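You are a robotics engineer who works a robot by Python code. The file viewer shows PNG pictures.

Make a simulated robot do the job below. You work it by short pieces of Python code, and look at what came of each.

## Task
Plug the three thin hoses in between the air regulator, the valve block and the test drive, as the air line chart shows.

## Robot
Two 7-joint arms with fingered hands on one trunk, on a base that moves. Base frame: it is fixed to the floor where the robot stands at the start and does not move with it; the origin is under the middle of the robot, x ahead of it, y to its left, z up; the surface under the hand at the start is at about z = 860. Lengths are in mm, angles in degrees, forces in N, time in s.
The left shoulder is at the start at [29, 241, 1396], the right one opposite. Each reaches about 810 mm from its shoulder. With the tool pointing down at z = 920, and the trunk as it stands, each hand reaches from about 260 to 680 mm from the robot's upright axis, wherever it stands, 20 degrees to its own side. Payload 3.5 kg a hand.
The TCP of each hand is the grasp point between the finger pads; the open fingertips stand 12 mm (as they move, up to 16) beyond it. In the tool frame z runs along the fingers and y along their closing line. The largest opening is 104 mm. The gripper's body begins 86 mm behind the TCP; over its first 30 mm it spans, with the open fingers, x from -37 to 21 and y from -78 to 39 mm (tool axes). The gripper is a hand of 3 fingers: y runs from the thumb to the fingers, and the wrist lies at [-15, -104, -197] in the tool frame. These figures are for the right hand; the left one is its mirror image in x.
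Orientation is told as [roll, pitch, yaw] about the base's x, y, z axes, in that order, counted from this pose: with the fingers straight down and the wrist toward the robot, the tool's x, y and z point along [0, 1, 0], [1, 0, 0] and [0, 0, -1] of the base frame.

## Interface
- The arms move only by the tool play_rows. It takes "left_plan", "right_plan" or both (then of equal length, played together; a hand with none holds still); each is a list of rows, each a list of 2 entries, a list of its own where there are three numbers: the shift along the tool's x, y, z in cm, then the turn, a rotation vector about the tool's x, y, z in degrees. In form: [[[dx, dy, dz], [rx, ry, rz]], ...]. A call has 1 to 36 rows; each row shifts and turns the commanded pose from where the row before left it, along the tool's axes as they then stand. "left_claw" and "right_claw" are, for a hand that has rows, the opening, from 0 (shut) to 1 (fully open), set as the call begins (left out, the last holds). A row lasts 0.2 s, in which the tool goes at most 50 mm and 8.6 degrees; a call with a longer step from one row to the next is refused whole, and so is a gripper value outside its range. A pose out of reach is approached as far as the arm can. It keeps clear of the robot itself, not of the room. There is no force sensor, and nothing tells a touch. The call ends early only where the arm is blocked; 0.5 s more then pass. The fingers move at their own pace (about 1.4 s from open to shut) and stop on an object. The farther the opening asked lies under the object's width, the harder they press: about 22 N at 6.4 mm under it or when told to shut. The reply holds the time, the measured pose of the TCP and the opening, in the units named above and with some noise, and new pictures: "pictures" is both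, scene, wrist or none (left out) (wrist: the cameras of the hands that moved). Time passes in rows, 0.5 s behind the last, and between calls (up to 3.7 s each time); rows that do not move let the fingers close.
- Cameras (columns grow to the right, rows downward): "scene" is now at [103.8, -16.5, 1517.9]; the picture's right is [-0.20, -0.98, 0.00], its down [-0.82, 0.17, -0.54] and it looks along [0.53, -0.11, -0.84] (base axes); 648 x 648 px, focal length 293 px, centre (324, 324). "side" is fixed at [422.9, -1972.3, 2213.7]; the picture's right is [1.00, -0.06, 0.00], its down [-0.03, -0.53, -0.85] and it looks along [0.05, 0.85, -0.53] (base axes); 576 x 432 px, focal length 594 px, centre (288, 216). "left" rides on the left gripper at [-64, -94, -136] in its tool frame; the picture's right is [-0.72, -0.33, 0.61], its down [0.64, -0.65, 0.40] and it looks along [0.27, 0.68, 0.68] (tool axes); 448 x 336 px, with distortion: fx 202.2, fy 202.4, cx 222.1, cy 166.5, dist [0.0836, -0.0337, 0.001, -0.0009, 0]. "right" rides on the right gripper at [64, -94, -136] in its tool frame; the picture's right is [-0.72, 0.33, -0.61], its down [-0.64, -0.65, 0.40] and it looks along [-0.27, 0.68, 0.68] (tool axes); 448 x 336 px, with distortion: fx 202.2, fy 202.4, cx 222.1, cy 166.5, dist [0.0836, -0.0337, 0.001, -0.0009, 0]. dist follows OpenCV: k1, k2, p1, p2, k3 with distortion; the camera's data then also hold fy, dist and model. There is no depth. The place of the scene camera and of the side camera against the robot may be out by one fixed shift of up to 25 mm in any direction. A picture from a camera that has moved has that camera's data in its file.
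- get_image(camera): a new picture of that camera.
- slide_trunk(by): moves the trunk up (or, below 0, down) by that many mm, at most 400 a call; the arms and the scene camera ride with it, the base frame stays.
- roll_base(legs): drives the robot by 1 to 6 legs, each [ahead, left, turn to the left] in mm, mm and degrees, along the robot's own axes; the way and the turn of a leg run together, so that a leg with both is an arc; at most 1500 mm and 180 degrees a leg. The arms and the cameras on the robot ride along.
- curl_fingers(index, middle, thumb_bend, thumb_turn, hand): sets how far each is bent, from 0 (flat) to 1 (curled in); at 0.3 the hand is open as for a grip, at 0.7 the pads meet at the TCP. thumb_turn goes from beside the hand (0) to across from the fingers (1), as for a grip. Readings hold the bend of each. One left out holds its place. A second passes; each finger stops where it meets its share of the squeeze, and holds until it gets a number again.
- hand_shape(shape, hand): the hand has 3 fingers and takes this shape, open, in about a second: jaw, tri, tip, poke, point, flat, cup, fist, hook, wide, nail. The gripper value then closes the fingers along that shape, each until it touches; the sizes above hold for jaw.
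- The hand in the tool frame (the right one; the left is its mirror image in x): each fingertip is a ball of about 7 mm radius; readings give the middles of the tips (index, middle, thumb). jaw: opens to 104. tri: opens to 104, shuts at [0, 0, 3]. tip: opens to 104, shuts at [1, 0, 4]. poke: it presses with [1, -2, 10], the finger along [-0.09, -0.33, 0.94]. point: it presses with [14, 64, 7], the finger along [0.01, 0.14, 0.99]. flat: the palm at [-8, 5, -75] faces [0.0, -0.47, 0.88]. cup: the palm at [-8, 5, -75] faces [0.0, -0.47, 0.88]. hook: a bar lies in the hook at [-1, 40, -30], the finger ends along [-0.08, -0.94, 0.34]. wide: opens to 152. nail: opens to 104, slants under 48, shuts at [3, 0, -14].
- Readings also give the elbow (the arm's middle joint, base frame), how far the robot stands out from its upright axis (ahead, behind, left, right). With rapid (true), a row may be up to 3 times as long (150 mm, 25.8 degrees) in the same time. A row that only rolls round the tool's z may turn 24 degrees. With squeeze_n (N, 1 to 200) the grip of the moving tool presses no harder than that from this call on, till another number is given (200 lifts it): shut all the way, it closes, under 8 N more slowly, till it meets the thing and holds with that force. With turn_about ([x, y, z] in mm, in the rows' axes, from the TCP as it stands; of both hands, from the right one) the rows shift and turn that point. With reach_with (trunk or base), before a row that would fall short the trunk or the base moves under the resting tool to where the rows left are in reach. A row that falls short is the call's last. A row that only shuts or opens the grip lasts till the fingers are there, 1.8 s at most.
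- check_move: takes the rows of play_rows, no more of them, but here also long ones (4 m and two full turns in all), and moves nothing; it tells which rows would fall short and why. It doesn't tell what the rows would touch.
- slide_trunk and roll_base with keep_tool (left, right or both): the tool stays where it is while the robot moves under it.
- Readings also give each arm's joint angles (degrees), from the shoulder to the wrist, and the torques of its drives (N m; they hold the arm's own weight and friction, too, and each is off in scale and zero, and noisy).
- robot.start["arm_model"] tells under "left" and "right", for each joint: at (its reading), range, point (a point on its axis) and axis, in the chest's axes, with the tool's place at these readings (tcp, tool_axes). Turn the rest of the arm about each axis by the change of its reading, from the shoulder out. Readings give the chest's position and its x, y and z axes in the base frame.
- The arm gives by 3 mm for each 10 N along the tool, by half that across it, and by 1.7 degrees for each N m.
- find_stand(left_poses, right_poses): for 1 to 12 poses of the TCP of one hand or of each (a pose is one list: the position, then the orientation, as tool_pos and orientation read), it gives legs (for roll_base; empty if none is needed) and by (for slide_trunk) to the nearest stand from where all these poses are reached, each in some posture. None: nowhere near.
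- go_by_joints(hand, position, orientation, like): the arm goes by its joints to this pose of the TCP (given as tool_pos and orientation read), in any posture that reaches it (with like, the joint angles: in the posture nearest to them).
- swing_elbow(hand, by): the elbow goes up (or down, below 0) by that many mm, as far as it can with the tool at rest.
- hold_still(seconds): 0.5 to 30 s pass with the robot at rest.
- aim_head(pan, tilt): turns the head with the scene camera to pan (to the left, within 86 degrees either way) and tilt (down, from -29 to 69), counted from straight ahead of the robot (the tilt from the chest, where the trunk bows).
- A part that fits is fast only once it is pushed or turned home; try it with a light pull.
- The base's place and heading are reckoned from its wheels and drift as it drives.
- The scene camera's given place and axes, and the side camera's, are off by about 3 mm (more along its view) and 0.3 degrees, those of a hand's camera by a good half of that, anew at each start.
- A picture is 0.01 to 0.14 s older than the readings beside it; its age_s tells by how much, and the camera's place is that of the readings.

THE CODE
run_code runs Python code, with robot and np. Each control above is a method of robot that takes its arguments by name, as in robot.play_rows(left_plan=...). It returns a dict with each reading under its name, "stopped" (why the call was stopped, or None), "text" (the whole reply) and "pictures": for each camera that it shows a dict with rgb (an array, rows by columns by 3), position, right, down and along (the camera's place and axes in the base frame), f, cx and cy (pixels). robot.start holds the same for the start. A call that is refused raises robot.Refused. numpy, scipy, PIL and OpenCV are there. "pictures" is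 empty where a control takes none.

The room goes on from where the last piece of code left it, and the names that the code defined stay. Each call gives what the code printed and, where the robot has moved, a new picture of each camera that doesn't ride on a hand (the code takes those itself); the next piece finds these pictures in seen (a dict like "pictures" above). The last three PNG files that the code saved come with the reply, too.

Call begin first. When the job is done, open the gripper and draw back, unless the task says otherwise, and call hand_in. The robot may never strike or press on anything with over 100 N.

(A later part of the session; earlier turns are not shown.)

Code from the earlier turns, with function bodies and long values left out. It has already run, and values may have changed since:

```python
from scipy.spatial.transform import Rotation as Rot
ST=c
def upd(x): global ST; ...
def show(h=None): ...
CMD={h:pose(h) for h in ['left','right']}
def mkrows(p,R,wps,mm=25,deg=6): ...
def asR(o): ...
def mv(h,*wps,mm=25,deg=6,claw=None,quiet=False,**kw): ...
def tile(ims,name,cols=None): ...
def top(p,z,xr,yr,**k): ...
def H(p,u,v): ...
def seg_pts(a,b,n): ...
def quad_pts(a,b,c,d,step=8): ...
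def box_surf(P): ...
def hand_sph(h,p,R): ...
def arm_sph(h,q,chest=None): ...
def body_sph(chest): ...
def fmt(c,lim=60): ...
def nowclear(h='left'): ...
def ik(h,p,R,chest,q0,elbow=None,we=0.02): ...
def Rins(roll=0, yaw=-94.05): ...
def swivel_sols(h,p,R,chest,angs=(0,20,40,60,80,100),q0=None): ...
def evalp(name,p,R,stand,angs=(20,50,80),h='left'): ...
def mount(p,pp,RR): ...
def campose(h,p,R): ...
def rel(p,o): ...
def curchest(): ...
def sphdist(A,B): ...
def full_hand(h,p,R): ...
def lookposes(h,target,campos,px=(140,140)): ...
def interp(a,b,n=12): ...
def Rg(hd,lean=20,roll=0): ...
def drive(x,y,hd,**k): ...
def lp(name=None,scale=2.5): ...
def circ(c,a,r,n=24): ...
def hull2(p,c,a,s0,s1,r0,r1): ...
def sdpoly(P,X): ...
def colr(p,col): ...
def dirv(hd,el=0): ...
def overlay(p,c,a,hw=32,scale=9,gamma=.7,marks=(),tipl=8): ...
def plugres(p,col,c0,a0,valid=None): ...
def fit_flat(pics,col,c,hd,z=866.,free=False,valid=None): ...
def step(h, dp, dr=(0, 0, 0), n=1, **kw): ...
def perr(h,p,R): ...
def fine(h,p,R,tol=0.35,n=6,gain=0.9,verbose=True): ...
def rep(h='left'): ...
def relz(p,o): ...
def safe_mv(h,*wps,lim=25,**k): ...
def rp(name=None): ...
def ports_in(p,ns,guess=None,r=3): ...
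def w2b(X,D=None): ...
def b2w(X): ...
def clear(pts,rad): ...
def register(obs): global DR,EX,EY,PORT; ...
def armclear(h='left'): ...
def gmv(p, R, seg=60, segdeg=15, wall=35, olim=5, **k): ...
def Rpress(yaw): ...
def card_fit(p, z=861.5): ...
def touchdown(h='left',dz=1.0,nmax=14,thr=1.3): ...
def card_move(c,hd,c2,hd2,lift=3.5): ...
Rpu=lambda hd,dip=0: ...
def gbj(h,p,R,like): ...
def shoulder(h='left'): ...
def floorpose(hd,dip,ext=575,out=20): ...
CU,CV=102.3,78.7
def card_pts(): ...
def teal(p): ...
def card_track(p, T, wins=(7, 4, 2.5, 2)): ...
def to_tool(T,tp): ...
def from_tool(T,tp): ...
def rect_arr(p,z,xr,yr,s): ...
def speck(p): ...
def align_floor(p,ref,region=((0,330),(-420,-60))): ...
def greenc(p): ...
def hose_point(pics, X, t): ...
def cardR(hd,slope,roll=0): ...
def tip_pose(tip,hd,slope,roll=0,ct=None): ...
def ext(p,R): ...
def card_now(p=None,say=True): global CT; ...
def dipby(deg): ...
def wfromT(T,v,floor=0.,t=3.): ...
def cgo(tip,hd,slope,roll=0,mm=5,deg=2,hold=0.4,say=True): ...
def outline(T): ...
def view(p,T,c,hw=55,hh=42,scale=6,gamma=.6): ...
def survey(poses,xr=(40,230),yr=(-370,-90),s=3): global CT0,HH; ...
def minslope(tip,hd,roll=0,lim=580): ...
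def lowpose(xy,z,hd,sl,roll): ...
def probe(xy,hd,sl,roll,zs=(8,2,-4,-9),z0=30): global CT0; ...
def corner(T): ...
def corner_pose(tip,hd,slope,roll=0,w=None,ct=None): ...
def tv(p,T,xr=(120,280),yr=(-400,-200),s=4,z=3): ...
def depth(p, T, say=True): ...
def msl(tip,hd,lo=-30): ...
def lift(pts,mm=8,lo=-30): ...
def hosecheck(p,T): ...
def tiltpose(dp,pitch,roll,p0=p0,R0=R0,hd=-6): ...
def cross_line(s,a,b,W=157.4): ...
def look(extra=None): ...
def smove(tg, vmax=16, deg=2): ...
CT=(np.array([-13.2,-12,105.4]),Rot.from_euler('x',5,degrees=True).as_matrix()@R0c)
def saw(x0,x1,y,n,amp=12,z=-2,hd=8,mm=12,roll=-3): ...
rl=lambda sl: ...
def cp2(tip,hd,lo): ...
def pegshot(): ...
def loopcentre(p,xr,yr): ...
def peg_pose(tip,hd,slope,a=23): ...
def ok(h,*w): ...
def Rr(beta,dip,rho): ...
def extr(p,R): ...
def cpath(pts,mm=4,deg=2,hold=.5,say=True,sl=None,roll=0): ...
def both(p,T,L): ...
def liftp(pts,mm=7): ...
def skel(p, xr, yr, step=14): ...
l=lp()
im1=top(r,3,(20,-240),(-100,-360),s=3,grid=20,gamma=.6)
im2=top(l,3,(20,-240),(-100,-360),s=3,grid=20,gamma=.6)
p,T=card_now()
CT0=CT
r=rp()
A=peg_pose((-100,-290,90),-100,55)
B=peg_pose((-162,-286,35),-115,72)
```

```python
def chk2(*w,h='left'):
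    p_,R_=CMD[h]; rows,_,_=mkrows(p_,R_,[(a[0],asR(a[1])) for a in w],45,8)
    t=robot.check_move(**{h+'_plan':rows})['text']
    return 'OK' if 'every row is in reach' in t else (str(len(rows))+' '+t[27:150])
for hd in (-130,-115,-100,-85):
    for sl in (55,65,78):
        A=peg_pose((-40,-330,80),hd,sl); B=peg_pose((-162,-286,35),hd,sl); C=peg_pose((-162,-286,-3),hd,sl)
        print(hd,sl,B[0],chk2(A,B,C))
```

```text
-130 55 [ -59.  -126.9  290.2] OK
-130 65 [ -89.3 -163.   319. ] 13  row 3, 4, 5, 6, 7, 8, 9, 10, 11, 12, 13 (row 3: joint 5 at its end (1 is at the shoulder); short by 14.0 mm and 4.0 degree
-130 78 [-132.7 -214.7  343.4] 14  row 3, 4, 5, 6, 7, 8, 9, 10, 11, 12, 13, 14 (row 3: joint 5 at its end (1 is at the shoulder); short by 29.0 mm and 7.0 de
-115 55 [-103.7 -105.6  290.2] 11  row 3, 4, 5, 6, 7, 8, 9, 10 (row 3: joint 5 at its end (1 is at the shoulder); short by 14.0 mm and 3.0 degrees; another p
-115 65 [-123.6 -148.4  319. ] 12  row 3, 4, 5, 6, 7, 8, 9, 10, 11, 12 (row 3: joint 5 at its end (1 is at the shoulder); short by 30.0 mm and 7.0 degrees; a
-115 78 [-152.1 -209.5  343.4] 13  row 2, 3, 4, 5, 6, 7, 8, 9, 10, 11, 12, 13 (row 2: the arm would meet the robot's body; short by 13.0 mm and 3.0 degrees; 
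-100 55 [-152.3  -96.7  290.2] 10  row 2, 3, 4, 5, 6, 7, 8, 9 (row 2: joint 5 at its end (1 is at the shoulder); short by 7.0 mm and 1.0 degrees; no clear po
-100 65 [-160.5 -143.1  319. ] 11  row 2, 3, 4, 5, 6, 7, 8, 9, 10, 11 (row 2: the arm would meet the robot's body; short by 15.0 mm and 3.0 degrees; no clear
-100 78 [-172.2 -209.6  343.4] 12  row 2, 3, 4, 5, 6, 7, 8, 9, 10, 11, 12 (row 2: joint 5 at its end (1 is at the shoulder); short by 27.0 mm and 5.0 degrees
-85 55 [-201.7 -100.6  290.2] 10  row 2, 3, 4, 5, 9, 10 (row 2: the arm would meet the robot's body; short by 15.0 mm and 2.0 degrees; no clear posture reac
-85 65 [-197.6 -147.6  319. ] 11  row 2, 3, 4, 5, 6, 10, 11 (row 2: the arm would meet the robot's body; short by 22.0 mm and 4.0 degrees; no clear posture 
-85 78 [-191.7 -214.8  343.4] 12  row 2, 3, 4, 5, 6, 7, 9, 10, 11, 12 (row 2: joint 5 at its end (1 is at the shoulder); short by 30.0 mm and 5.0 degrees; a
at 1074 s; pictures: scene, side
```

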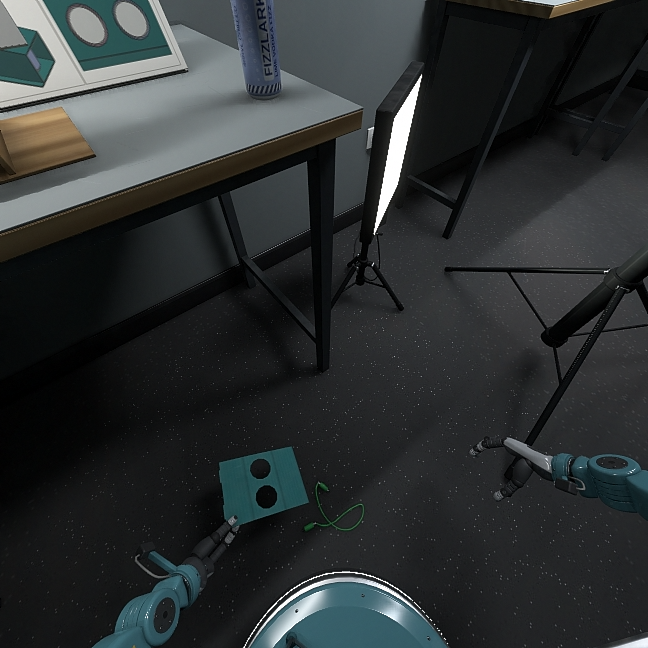

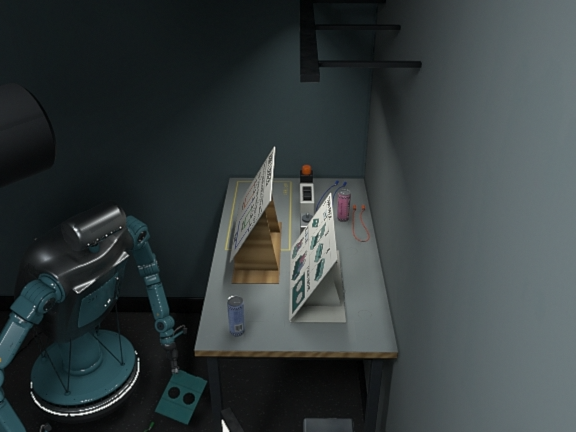

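```python
A=peg_pose((-40,-330,80),-130,55); B=peg_pose((-163,-288,30),-130,55)
print(chk2(A,B,peg_pose((-163,-288,-3),-130,55),peg_pose((-60,-380,-3),-125,55),peg_pose((-10,-410,-3),-120,55)))
mv('left',A,B,mm=18,deg=4,quiet=True); upd(robot.hold_still(seconds=.7))
p,T=card_now(); print('corner',corner(T),corner(CT),corner(CT0))
r=rp()
tile([tv(p,T,(20,-240),(-120,-380),s=3),tv(r,T,(20,-240),(-120,-380),s=3)],'a.png'); show()
```

```text
OK
t 1079.0 near [  2.9  -7.2 -15.9] far [-12.5   3.6 241.5] TIP [ -98.1 -279.8   99.5] slope 54.1 ny -0.63 108 0.26 ext 429
corner [-155.9 -298.    31.8] [ 38.4   8.5 316.6] [ 47.3  13.1 314.1]
left [-59.1, -129.0, 284.5] [-10.5, 39.0, 54.3] w 0.0 q [69.5, 22.5, -125.6, 96.5, -164.1, 58.8, 26.8] elb [84.3, 83.7, 668.9]
right [-291.4, -539.6, 288.8] [36.0, 18.7, -35.0] w 84.1 q [11.6, 54.4, -34.6, 64.5, 142.6, -29.2, -51.7] elb [-501.1, -513.4, 709.8]
 base [-396.7, -24.5, -30.1] chest [-251.4, -110.0, 905.1] [0.7622, -0.4408, -0.4741] out [438.0, 240.0, 408.0, 568.0] t 1079.0
at 1079 s; pictures: scene, side, a.png
```

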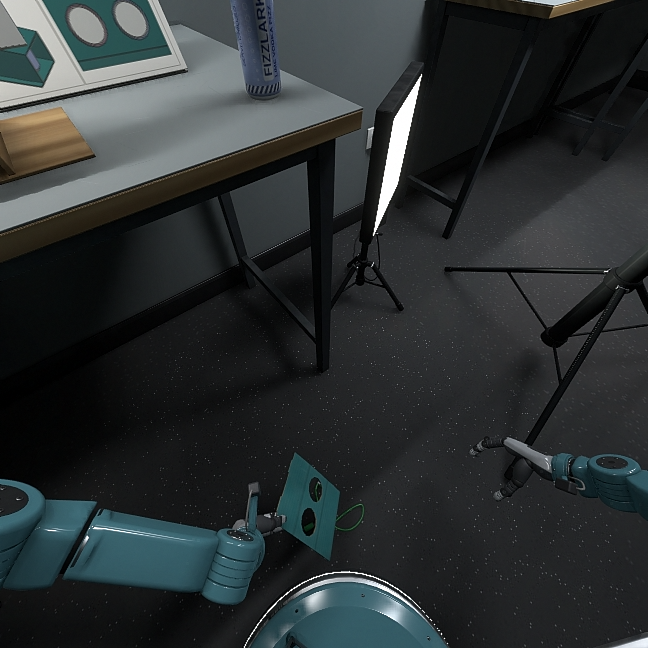

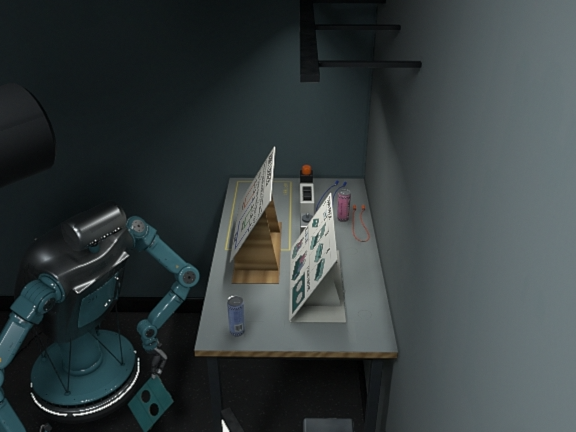

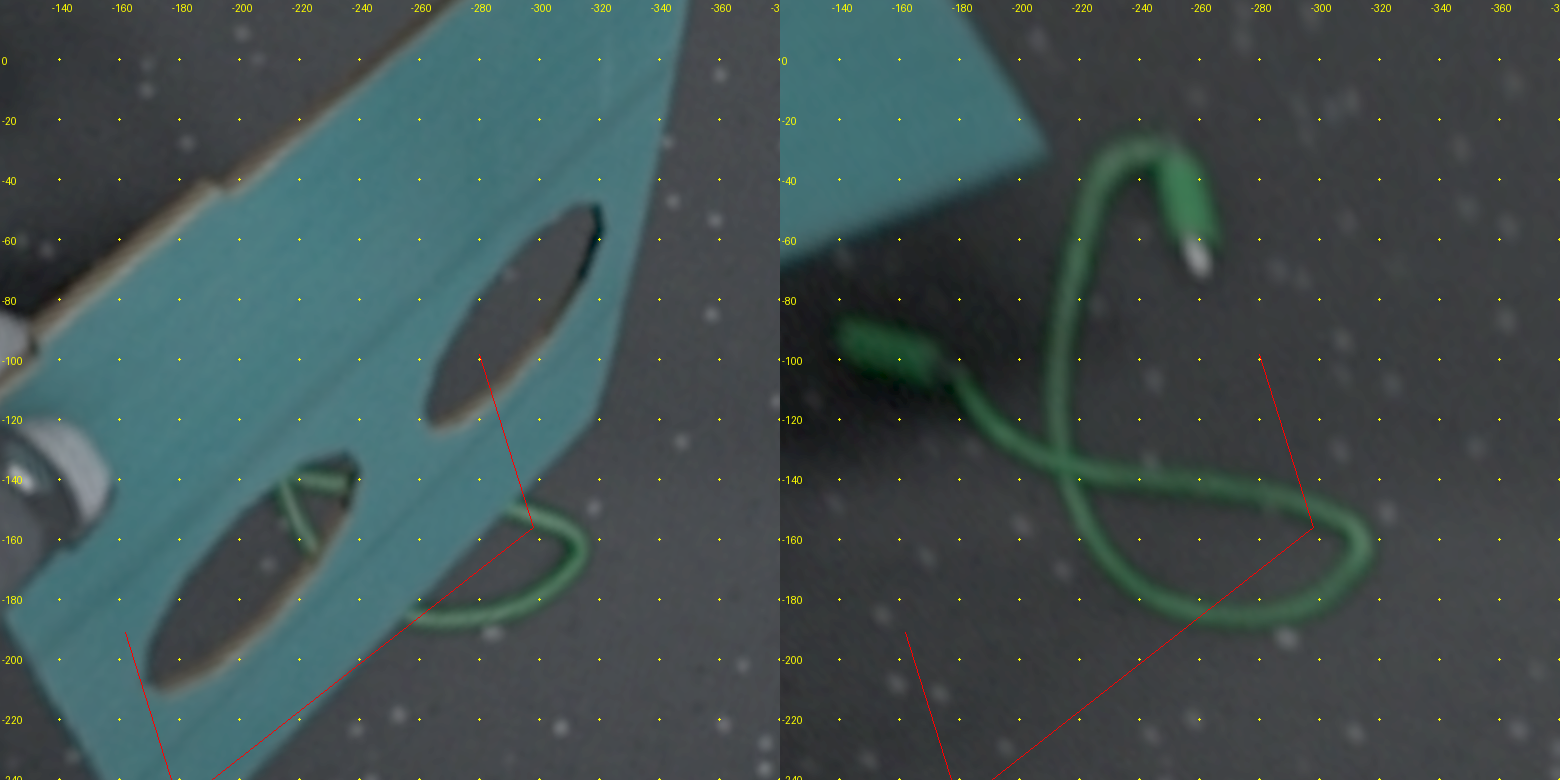

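```python
CT0=CT; L=[]
def peg(pts,mm=6,hold=.3):
    W=[peg_pose(q[:3],q[3],q[4]) for q in pts]; c=chk2(*W); assert c=='OK',c
    mv('left',*W,mm=mm,deg=2,quiet=True)
    if hold: upd(robot.hold_still(seconds=hold))
    p,T=card_now(say=False); print(ST['clock'],'corner',corner(T),'tip',corner(CT),'near',CT[0]+CT[1]@[-CU,-CV,0],'elb',ST['left_elbow']); return p,T
p,T=peg([(-163,-285,14,-130,55)]); r=both(p,T,L)
p,T=peg([(-163,-285,-1,-130,55)],mm=4); r=both(p,T,L)
tile(L,'a.png',cols=2)
```

```text
Traceback (most recent call last):
  File "code162", line 7, in <module>
    p,T=peg([(-163,-285,14,-130,55)]); r=both(p,T,L)
        ~~~^^^^^^^^^^^^^^^^^^^^^^^^^^
  File "code162", line 5, in peg
    if hold: upd(robot.hold_still(seconds=hold))
                 ~~~~~~~~~~~~~~~~^^^^^^^^^^^^^^
Refused: 0.3 is not a number from 0.5 to 30
at 1081 s; pictures: scene, side
```

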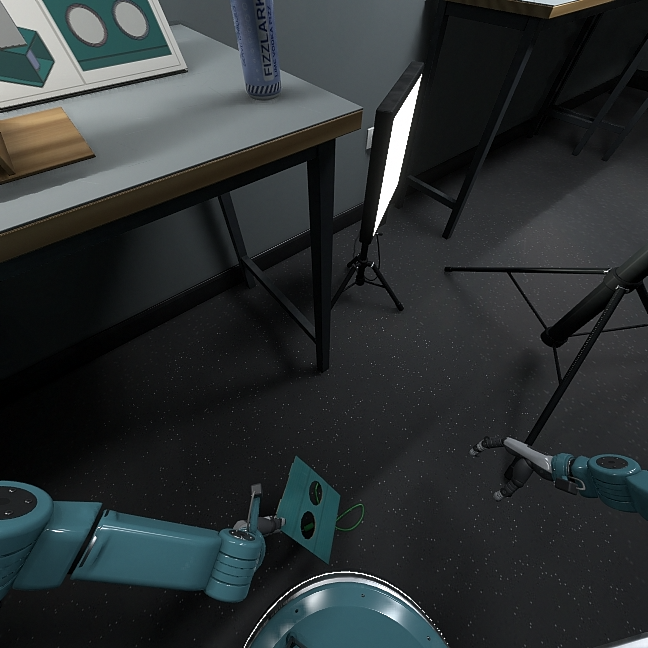

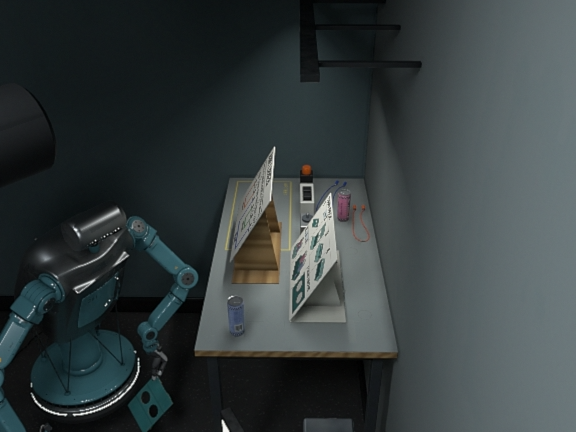

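```python
def peg(pts,mm=6,hold=.5):
    W=[peg_pose(q[:3],q[3],q[4]) for q in pts]; c=chk2(*W); assert c=='OK',c
    mv('left',*W,mm=mm,deg=2,quiet=True)
    if hold: upd(robot.hold_still(seconds=hold))
    p,T=card_now(say=False); print(ST['clock'],'corner',corner(T),'tip',corner(CT),'near',CT[0]+CT[1]@[-CU,-CV,0],'elb',ST['left_elbow']); return p,T
L=[]; p,T=card_now(say=False); print(corner(T)); r=both(p,T,L)
p,T=peg([(-163,-285,-1,-130,55)],mm=4); r=both(p,T,L)
tile(L,'a.png',cols=2)
```

```text
[-165.3 -292.3   20.6]
1082.2 corner [-167.5 -289.1    3.3] tip [ 39.6   0.9 316.9] near [  3.4  -7.1 -15.9] elb [72.8, 76.0, 655.5]
at 1082 s; pictures: scene, side, a.png
```

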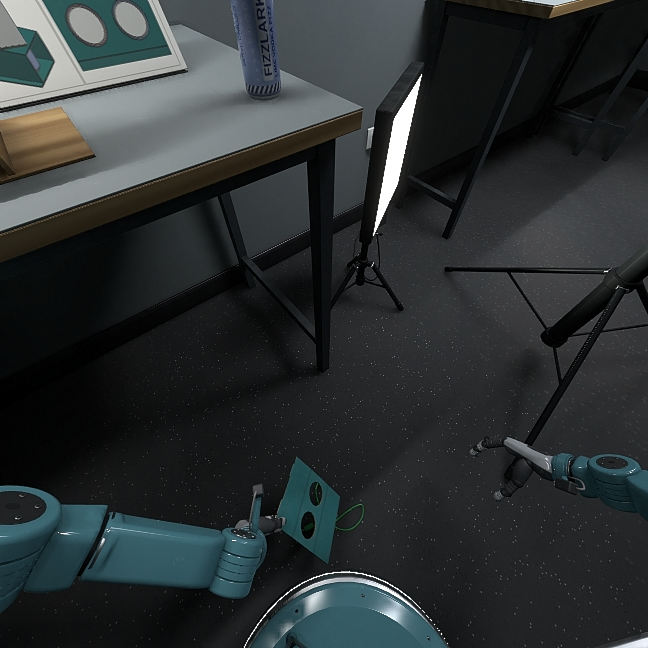

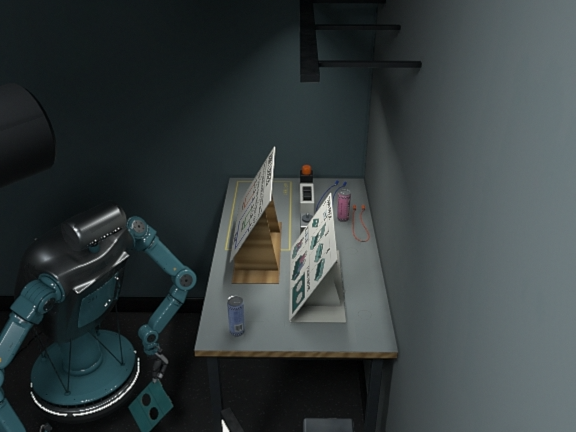

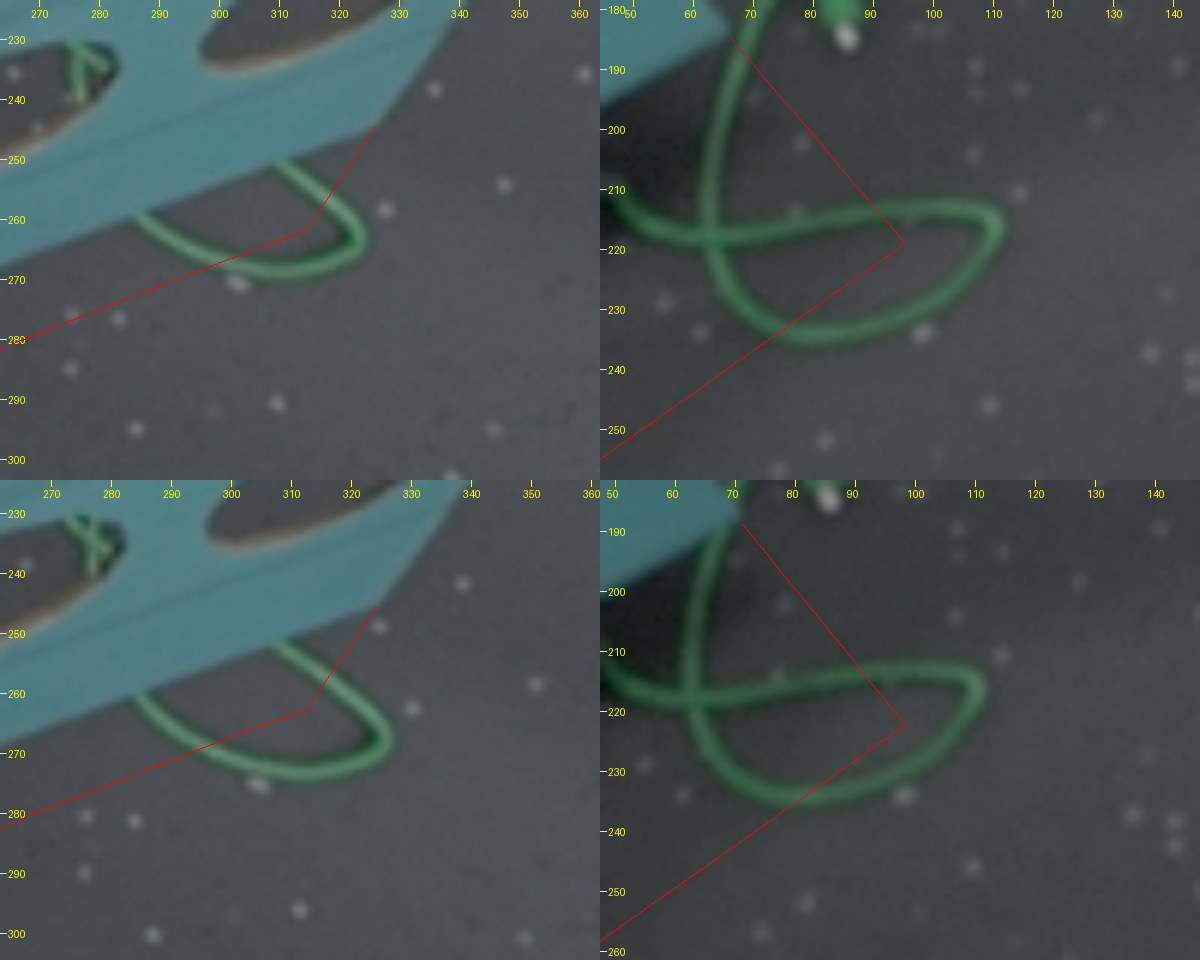

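```python
L=[]
p,T=peg([(-120,-335,0,-130,55)],mm=7); L.append(tv(rp(),T,(60,-220),(-140,-440),s=2.6))
p,T=peg([(-70,-378,0,-128,55)],mm=7); L.append(tv(rp(),T,(60,-220),(-140,-440),s=2.6))
tile(L,'a.png')
```

```text
1085.2 corner [-144.2 -325.7    5.5] tip [ 61.8  -0.9 313.1] near [  3.1  -8.  -16.5] elb [78.0, 42.9, 667.8]
1088.0 corner [ -91.3 -368.1    3.8] tip [ 59.9   3.  312.7] near [  2.9  -5.  -17.2] elb [81.5, 19.2, 675.4]
at 1088 s; pictures: scene, side, a.png
```

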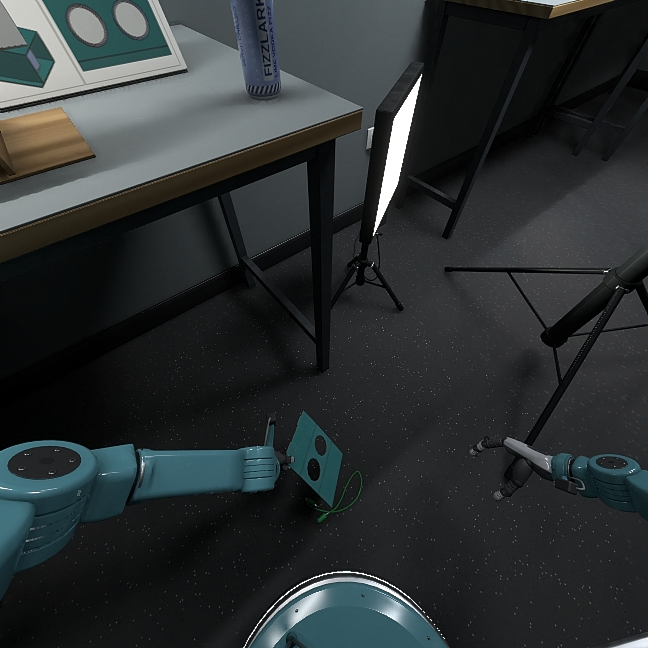

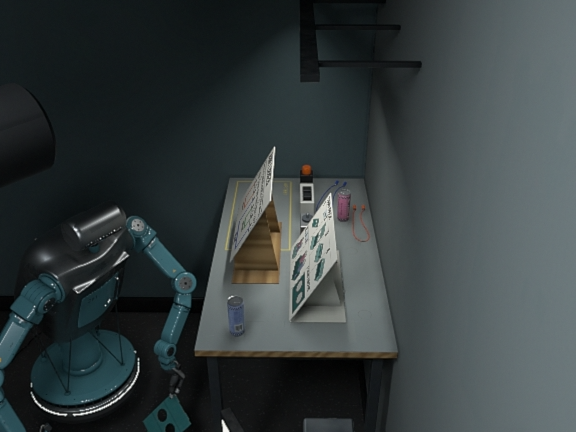

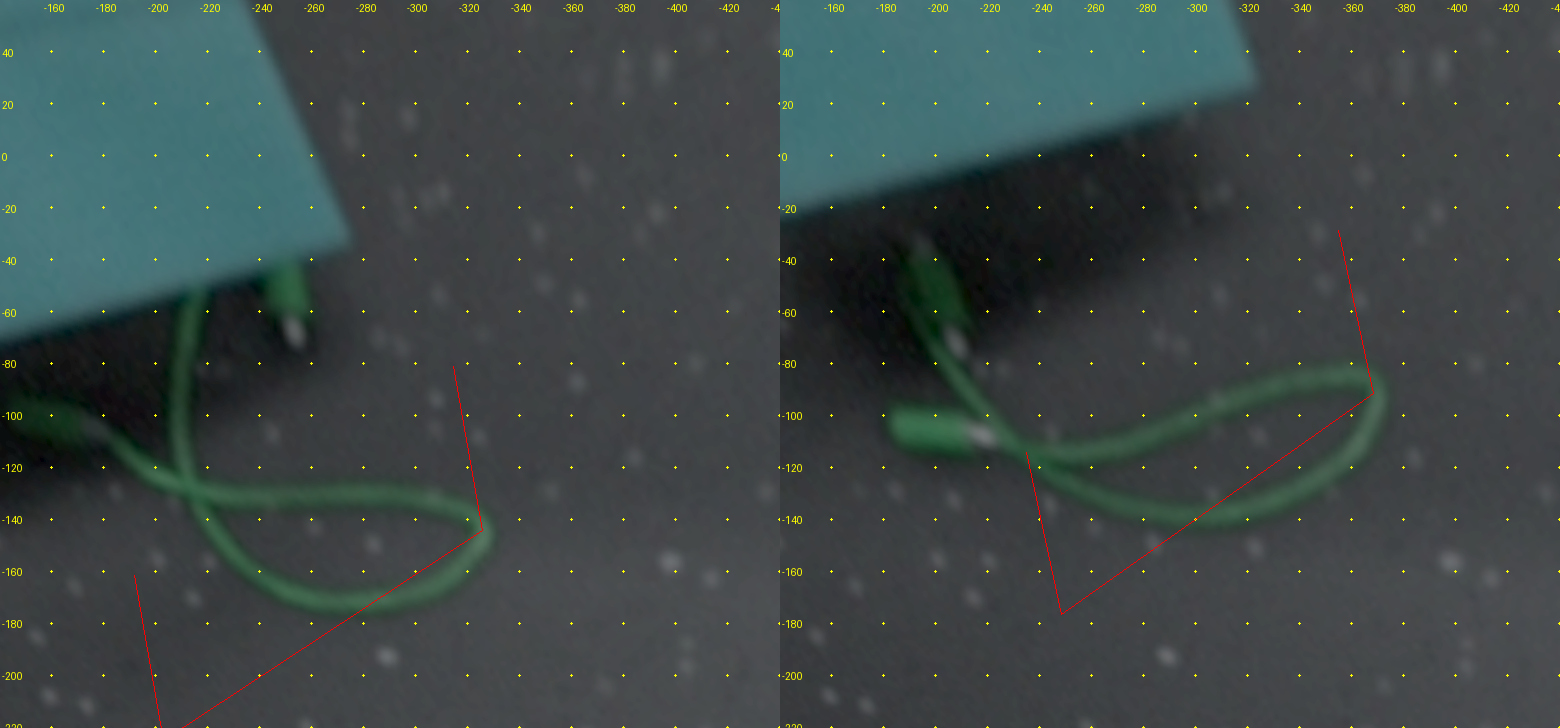

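```python
L=[]
p,T=peg([(-45,-388,1.5,-126,55),(-22,-392,1.5,-124,55)],mm=6); L.append(tv(rp(),T,(60,-220),(-140,-440),s=2.6))
p,T=peg([(-34,-380,2,-124,55),(-36,-378,45,-124,52)],mm=8); r=rp(); L.append(tv(r,T,(60,-220),(-140,-440),s=2.6))
tile(L,'a.png')
```

```text
1090.4 corner [ -44.7 -386.5    7.4] tip [ 58.1  -1.1 312.9] near [  2.1  -8.2 -17.2] elb [86.7, 18.0, 679.0]
1093.2 corner [ -41.3 -382.8   51.3] tip [ 38.9  -1.1 316. ] near [  3.1  -7.1 -16.9] elb [112.4, 56.3, 700.2]
at 1093 s; pictures: scene, side, a.png
```

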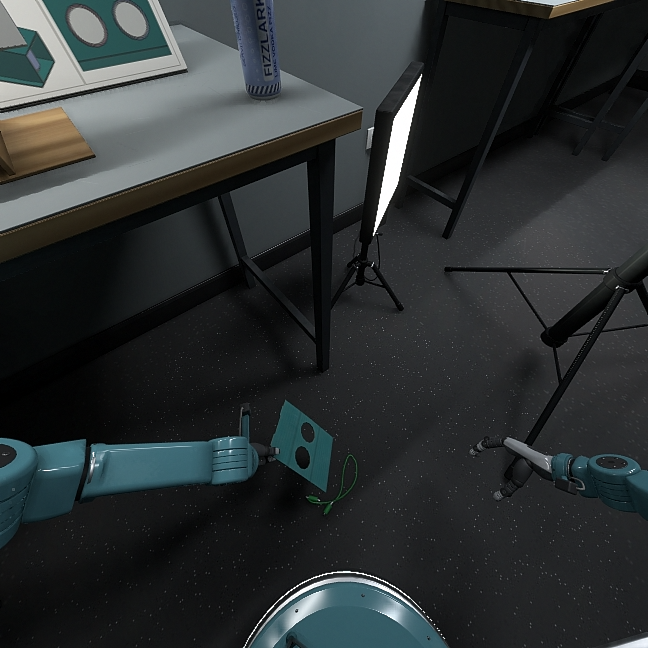

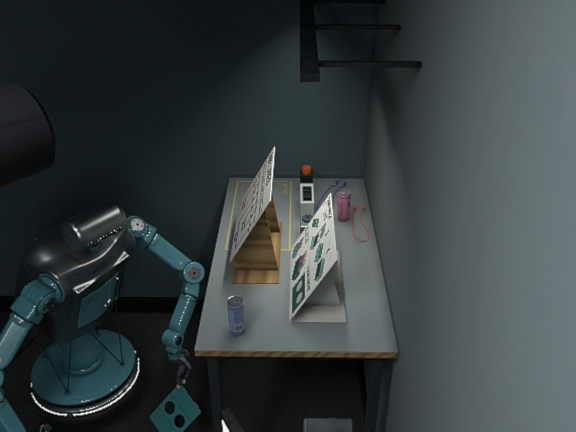

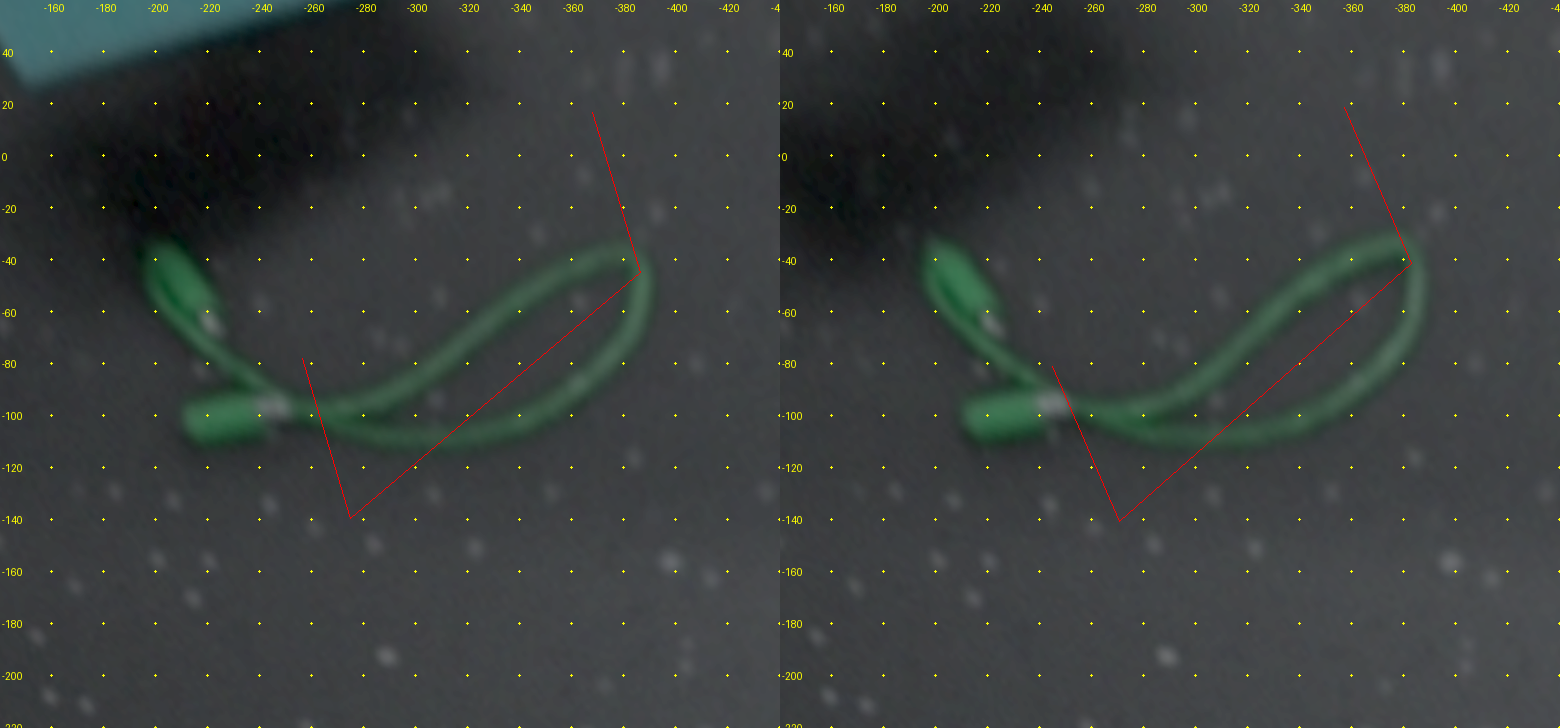

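```python
A=peg_pose((20,-300,70),-112,40); print(chk2(A)); mv('left',A,mm=15,deg=3,quiet=True); upd(robot.hold_still(seconds=.5))
p,T=card_now(); print(ST['left_elbow']); r=rp()
reg=((-220,80),(-520,-180))
pa=align_floor(p,r,reg)
pts=skel(r,(0,-140),(-230,-410),step=12)
for q,t in sorted(pts,key=lambda a:np.arctan2(a[0][1]+335,a[0][0]+75)):
    X,n_,res=hose_point([pa,r],[q[0],q[1],3],[-t[0],-t[1],0]); print(X,n_,np.round(t,2))
tile([tv(pa,T,(20,-160),(-180,-420),s=3.2),tv(r,T,(20,-160),(-180,-420),s=3.2)],'a.png')
```

```text
OK
t 1096.2 near [  3.5  -5.5 -16.8] far [-18.8  -0.5 240.3] TIP [  82.1 -255.3  127.2] slope 40.4 ny -0.56 107 0.26 ext 473
[93.9, 193.8, 703.3]
align 44 [ 2.05 -0.92  1.51 -0.3   0.26  0.1 ]
[-103.5 -337.3    3.7] 2 [ 0.3 -0.9]
[ -94.8 -355.1    3.9] 2 [ 0.6 -0.8]
[ -85.3 -366.8    3.3] 2 [-0.8  0.7]
[ -75.6 -375.8    3.1] 2 [-0.8  0.6]
[ -59.6 -383.8    3.5] 2 [-1.   0.2]
[ -47.5 -384.9    3.8] 2 [-1. -0.]
[ -41.8 -376.1   22.5] 2 [-0.6 -0.8]
[ -38.7 -369.9    6.7] 2 [ 0.3 -0.9]
[ -43.1 -359.     6.5] 2 [ 0.5 -0.9]
[ -49.  -348.2    6.2] 2 [ 0.7 -0.8]
[ -62.1 -330.1    4.6] 2 [ 0.7 -0.7]
[ -70.1 -321.1    3.6] 2 [-0.7  0.7]
[ -83.  -233.5    3. ] 0 [-0.7 -0.7]
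[ -90.  -243.9    3. ] 1 [-0.3 -1. ]
[ -80.6 -309.5    3.2] 2 [ 0.6 -0.8]
[-101. -238.    3.] 0 [-0.6 -0.8]
[ -96.4 -255.     3. ] 1 [-0.5 -0.9]
[-100.9 -266.3    5.6] 2 [-0.2 -1. ]
[ -96.2 -293.     4.6] 2 [ 0.4 -0.9]
[-102.7 -280.8    3. ] 1 [-0.5 -0.9]
[-106.2 -296.     3. ] 1 [ 0. -1.]
[-108.2 -311.1    2.9] 2 [ 0.1 -1. ]
[-106.8 -323.1    3.6] 2 [ 0.2 -1. ]
at 1096 s; pictures: scene, side, a.png
```

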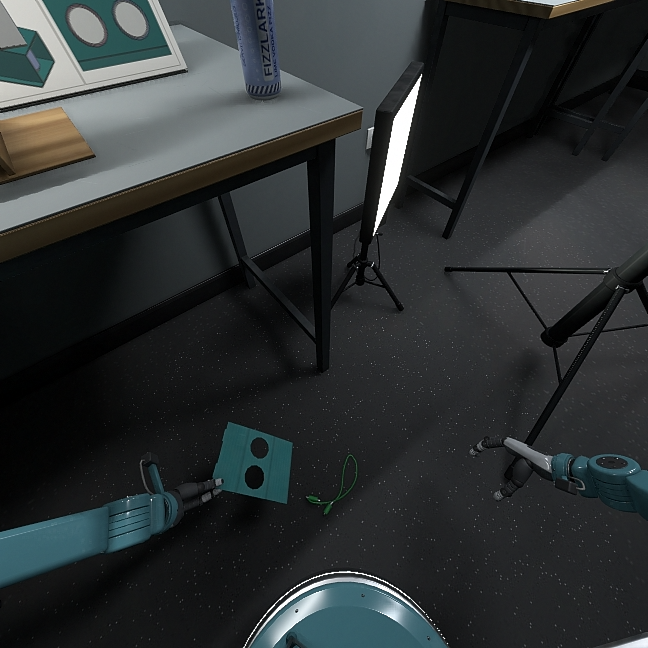

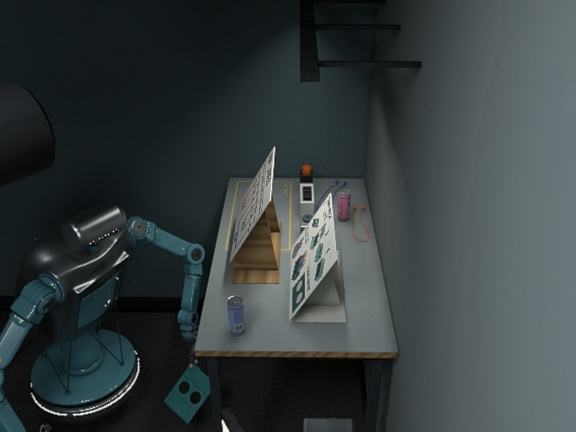

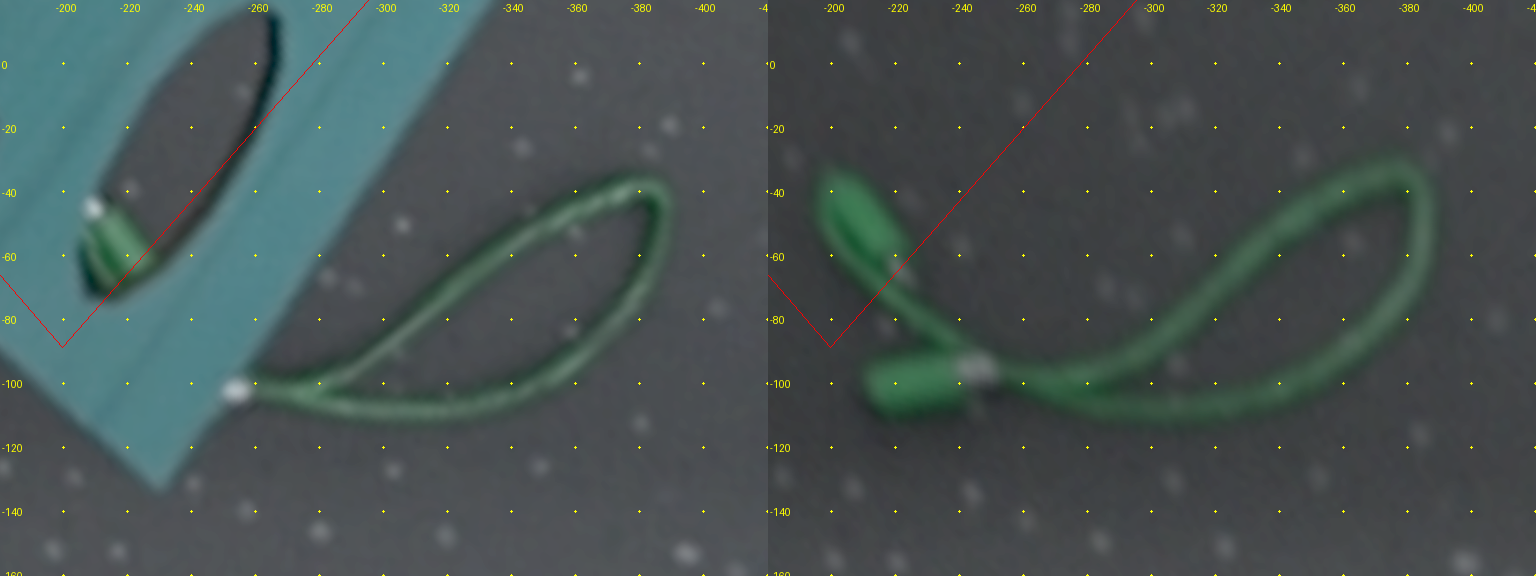

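```python
for hd in (-155,-145,-135):
    for sl in (45,55,65):
        for a in (35,):
            A=peg_pose((-60,-330,60),hd,sl,a); B=peg_pose((-86,-333,0),hd,sl,a); C=peg_pose((-190,-390,0),hd,sl,a)
            print(hd,sl,a,B[0],round(ext(*B)),round(ext(*C)),chk2(A,B,C))
```

```text
-155 45 35 [ 139.6 -275.   218.1] 654 642 12  row 6, 7, 8, 9 (row 6: the arm is stretched; short by 15.0 mm and 3.0 degrees; no clear posture reaches the last pose from
-155 55 35 [ 102.1 -292.5  254.5] 607 610 12  row 8, 9 (row 8: the arm is stretched; short by 15.0 mm and 0.0 degrees; no clear posture reaches the last pose from here;
-155 65 35 [  59.4 -312.4  283.2] 581 601 13  row 11, 12, 13 (row 11: joint 2 at its end (1 is at the shoulder); short by 4.0 mm and 0.0 degrees; no clear posture reach
-145 45 35 [ 126.1 -236.7  218.1] 621 607 11  row 6, 7, 8 (row 6: the arm is stretched; short by 7.0 mm and 1.0 degrees; no clear posture reaches the last pose from her
-145 55 35 [  92.2 -260.5  254.5] 580 582 OK
-145 65 35 [  53.6 -287.5  283.2] 563 582 12  row 12 (row 12: joint 2 at its end (1 is at the shoulder); short by 7.0 mm and 0.0 degrees; no clear posture reaches the l
-135 45 35 [ 106.1 -201.4  218.1] 588 575 10  row 7 (row 7: the arm is stretched; short by 7.0 mm and 0.0 degrees; another posture of the arm reaches the last pose; wit
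-135 55 35 [  76.9 -230.6  254.5] 554 556 OK
-135 65 35 [  43.6 -263.9  283.2] 545 565 OK
at 1096 s; pictures: scene, side
```

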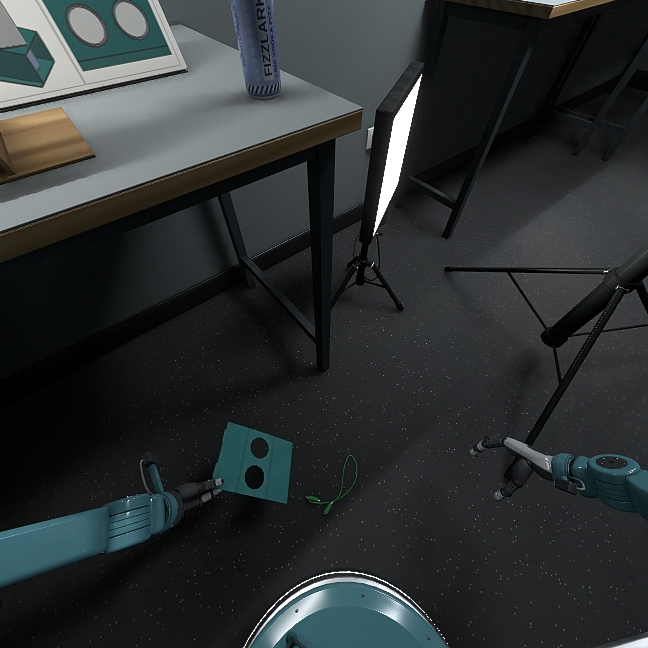

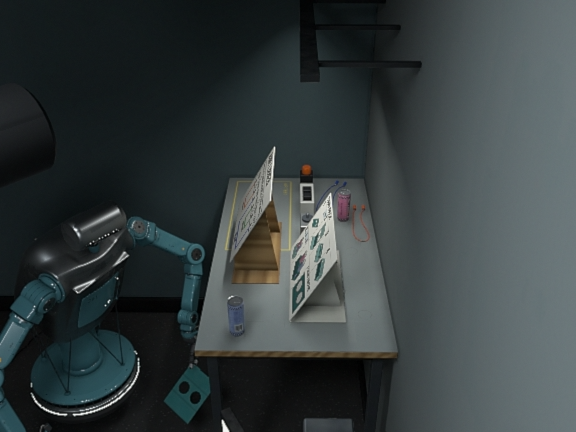

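```python
def peg(pts,mm=6,hold=.5,a=23):
    W=[peg_pose(q[:3],q[3],q[4],a) for q in pts]; c=chk2(*W); assert c=='OK',c
    mv('left',*W,mm=mm,deg=max(2,mm/5),quiet=True)
    if hold: upd(robot.hold_still(seconds=hold))
    p,T=card_now(say=False); print(ST['clock'],'corner',corner(T),'tip',corner(CT),'near',CT[0]+CT[1]@[-CU,-CV,0],'elb',ST['left_elbow']); return p,T
L=[]
p,T=peg([(-60,-330,60,-140,57),(-84,-335,25,-140,57)],mm=15,a=35); CT0=CT
p,T=peg([(-84,-335,14,-140,57)],a=35); r=both(p,T,L)
tile(L,'a.png')
```

```text
1100.6 corner [ -88.1 -340.3   27.6] tip [ 34.5   2.1 317.2] near [  3.4  -7.6 -16.1] elb [90.8, -31.1, 710.3]
1101.7 corner [ -91.4 -328.8   14.5] tip [ 41.    3.3 317.3] near [  1.4  -7.9 -15. ] elb [77.4, -39.5, 701.9]
at 1102 s; pictures: scene, side, a.png
```

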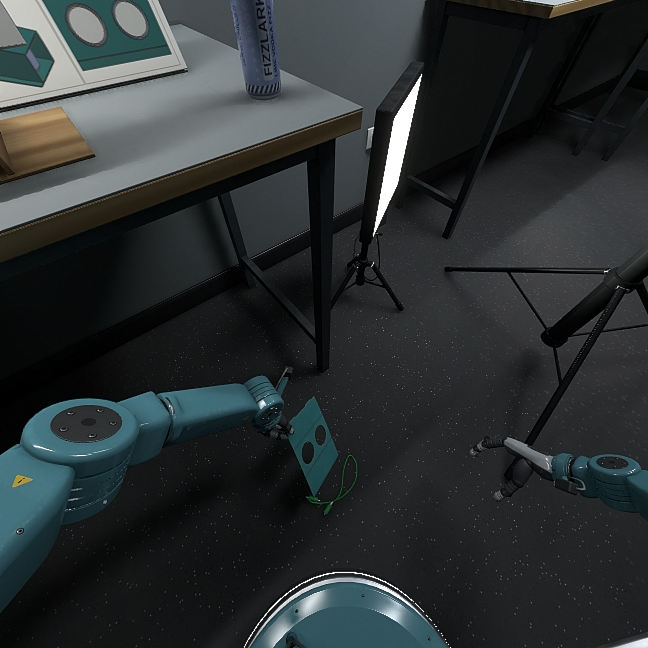

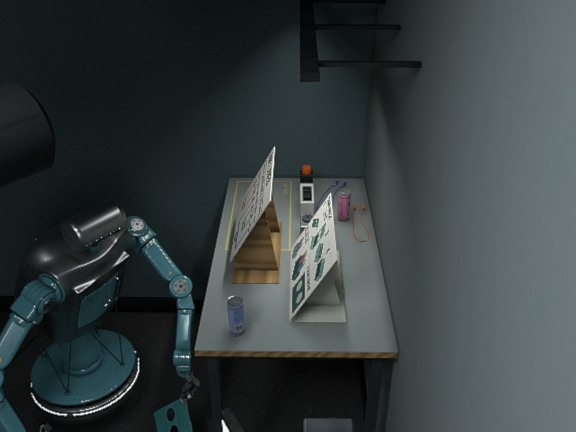

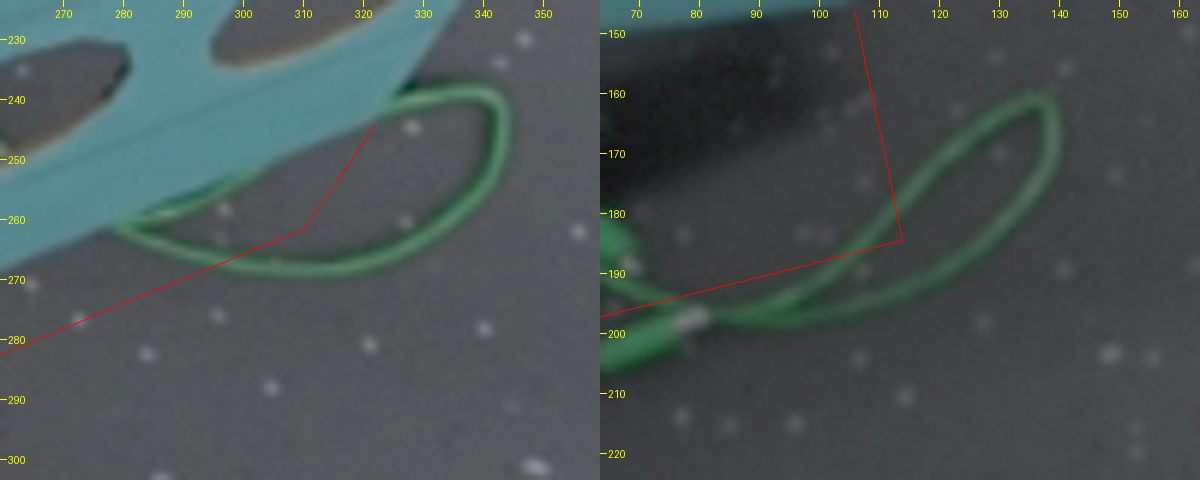

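```python
L=[]
p,T=peg([(-80,-337,14,-140,57),(-80,-337,1,-140,57)],mm=5,a=35)
p,T=peg([(-135,-357,1,-140,57)],mm=6,a=35); L.append(tv(rp(),T,(20,-240),(-170,-450),s=2.7))
p,T=peg([(-185,-375,1,-140,57)],mm=6,a=35); L.append(tv(rp(),T,(20,-240),(-170,-450),s=2.7))
tile(L,'a.png')
```

```text
1103.5 corner [ -88.6 -331.5    1.9] tip [ 43.3  -0.2 316.3] near [  3.   -6.2 -16. ] elb [57.1, -48.9, 688.0]
1106.4 corner [-140.3 -353.3    2.5] tip [ 40.5  -0.7 315.3] near [  3.3  -8.1 -17.3] elb [36.9, -44.2, 668.3]
1109.2 corner [-191.5 -372.6    3.5] tip [ 39.3  -1.8 316.8] near [  4.7  -8.  -16.2] elb [7.1, -50.8, 656.8]
at 1109 s; pictures: scene, side, a.png
```

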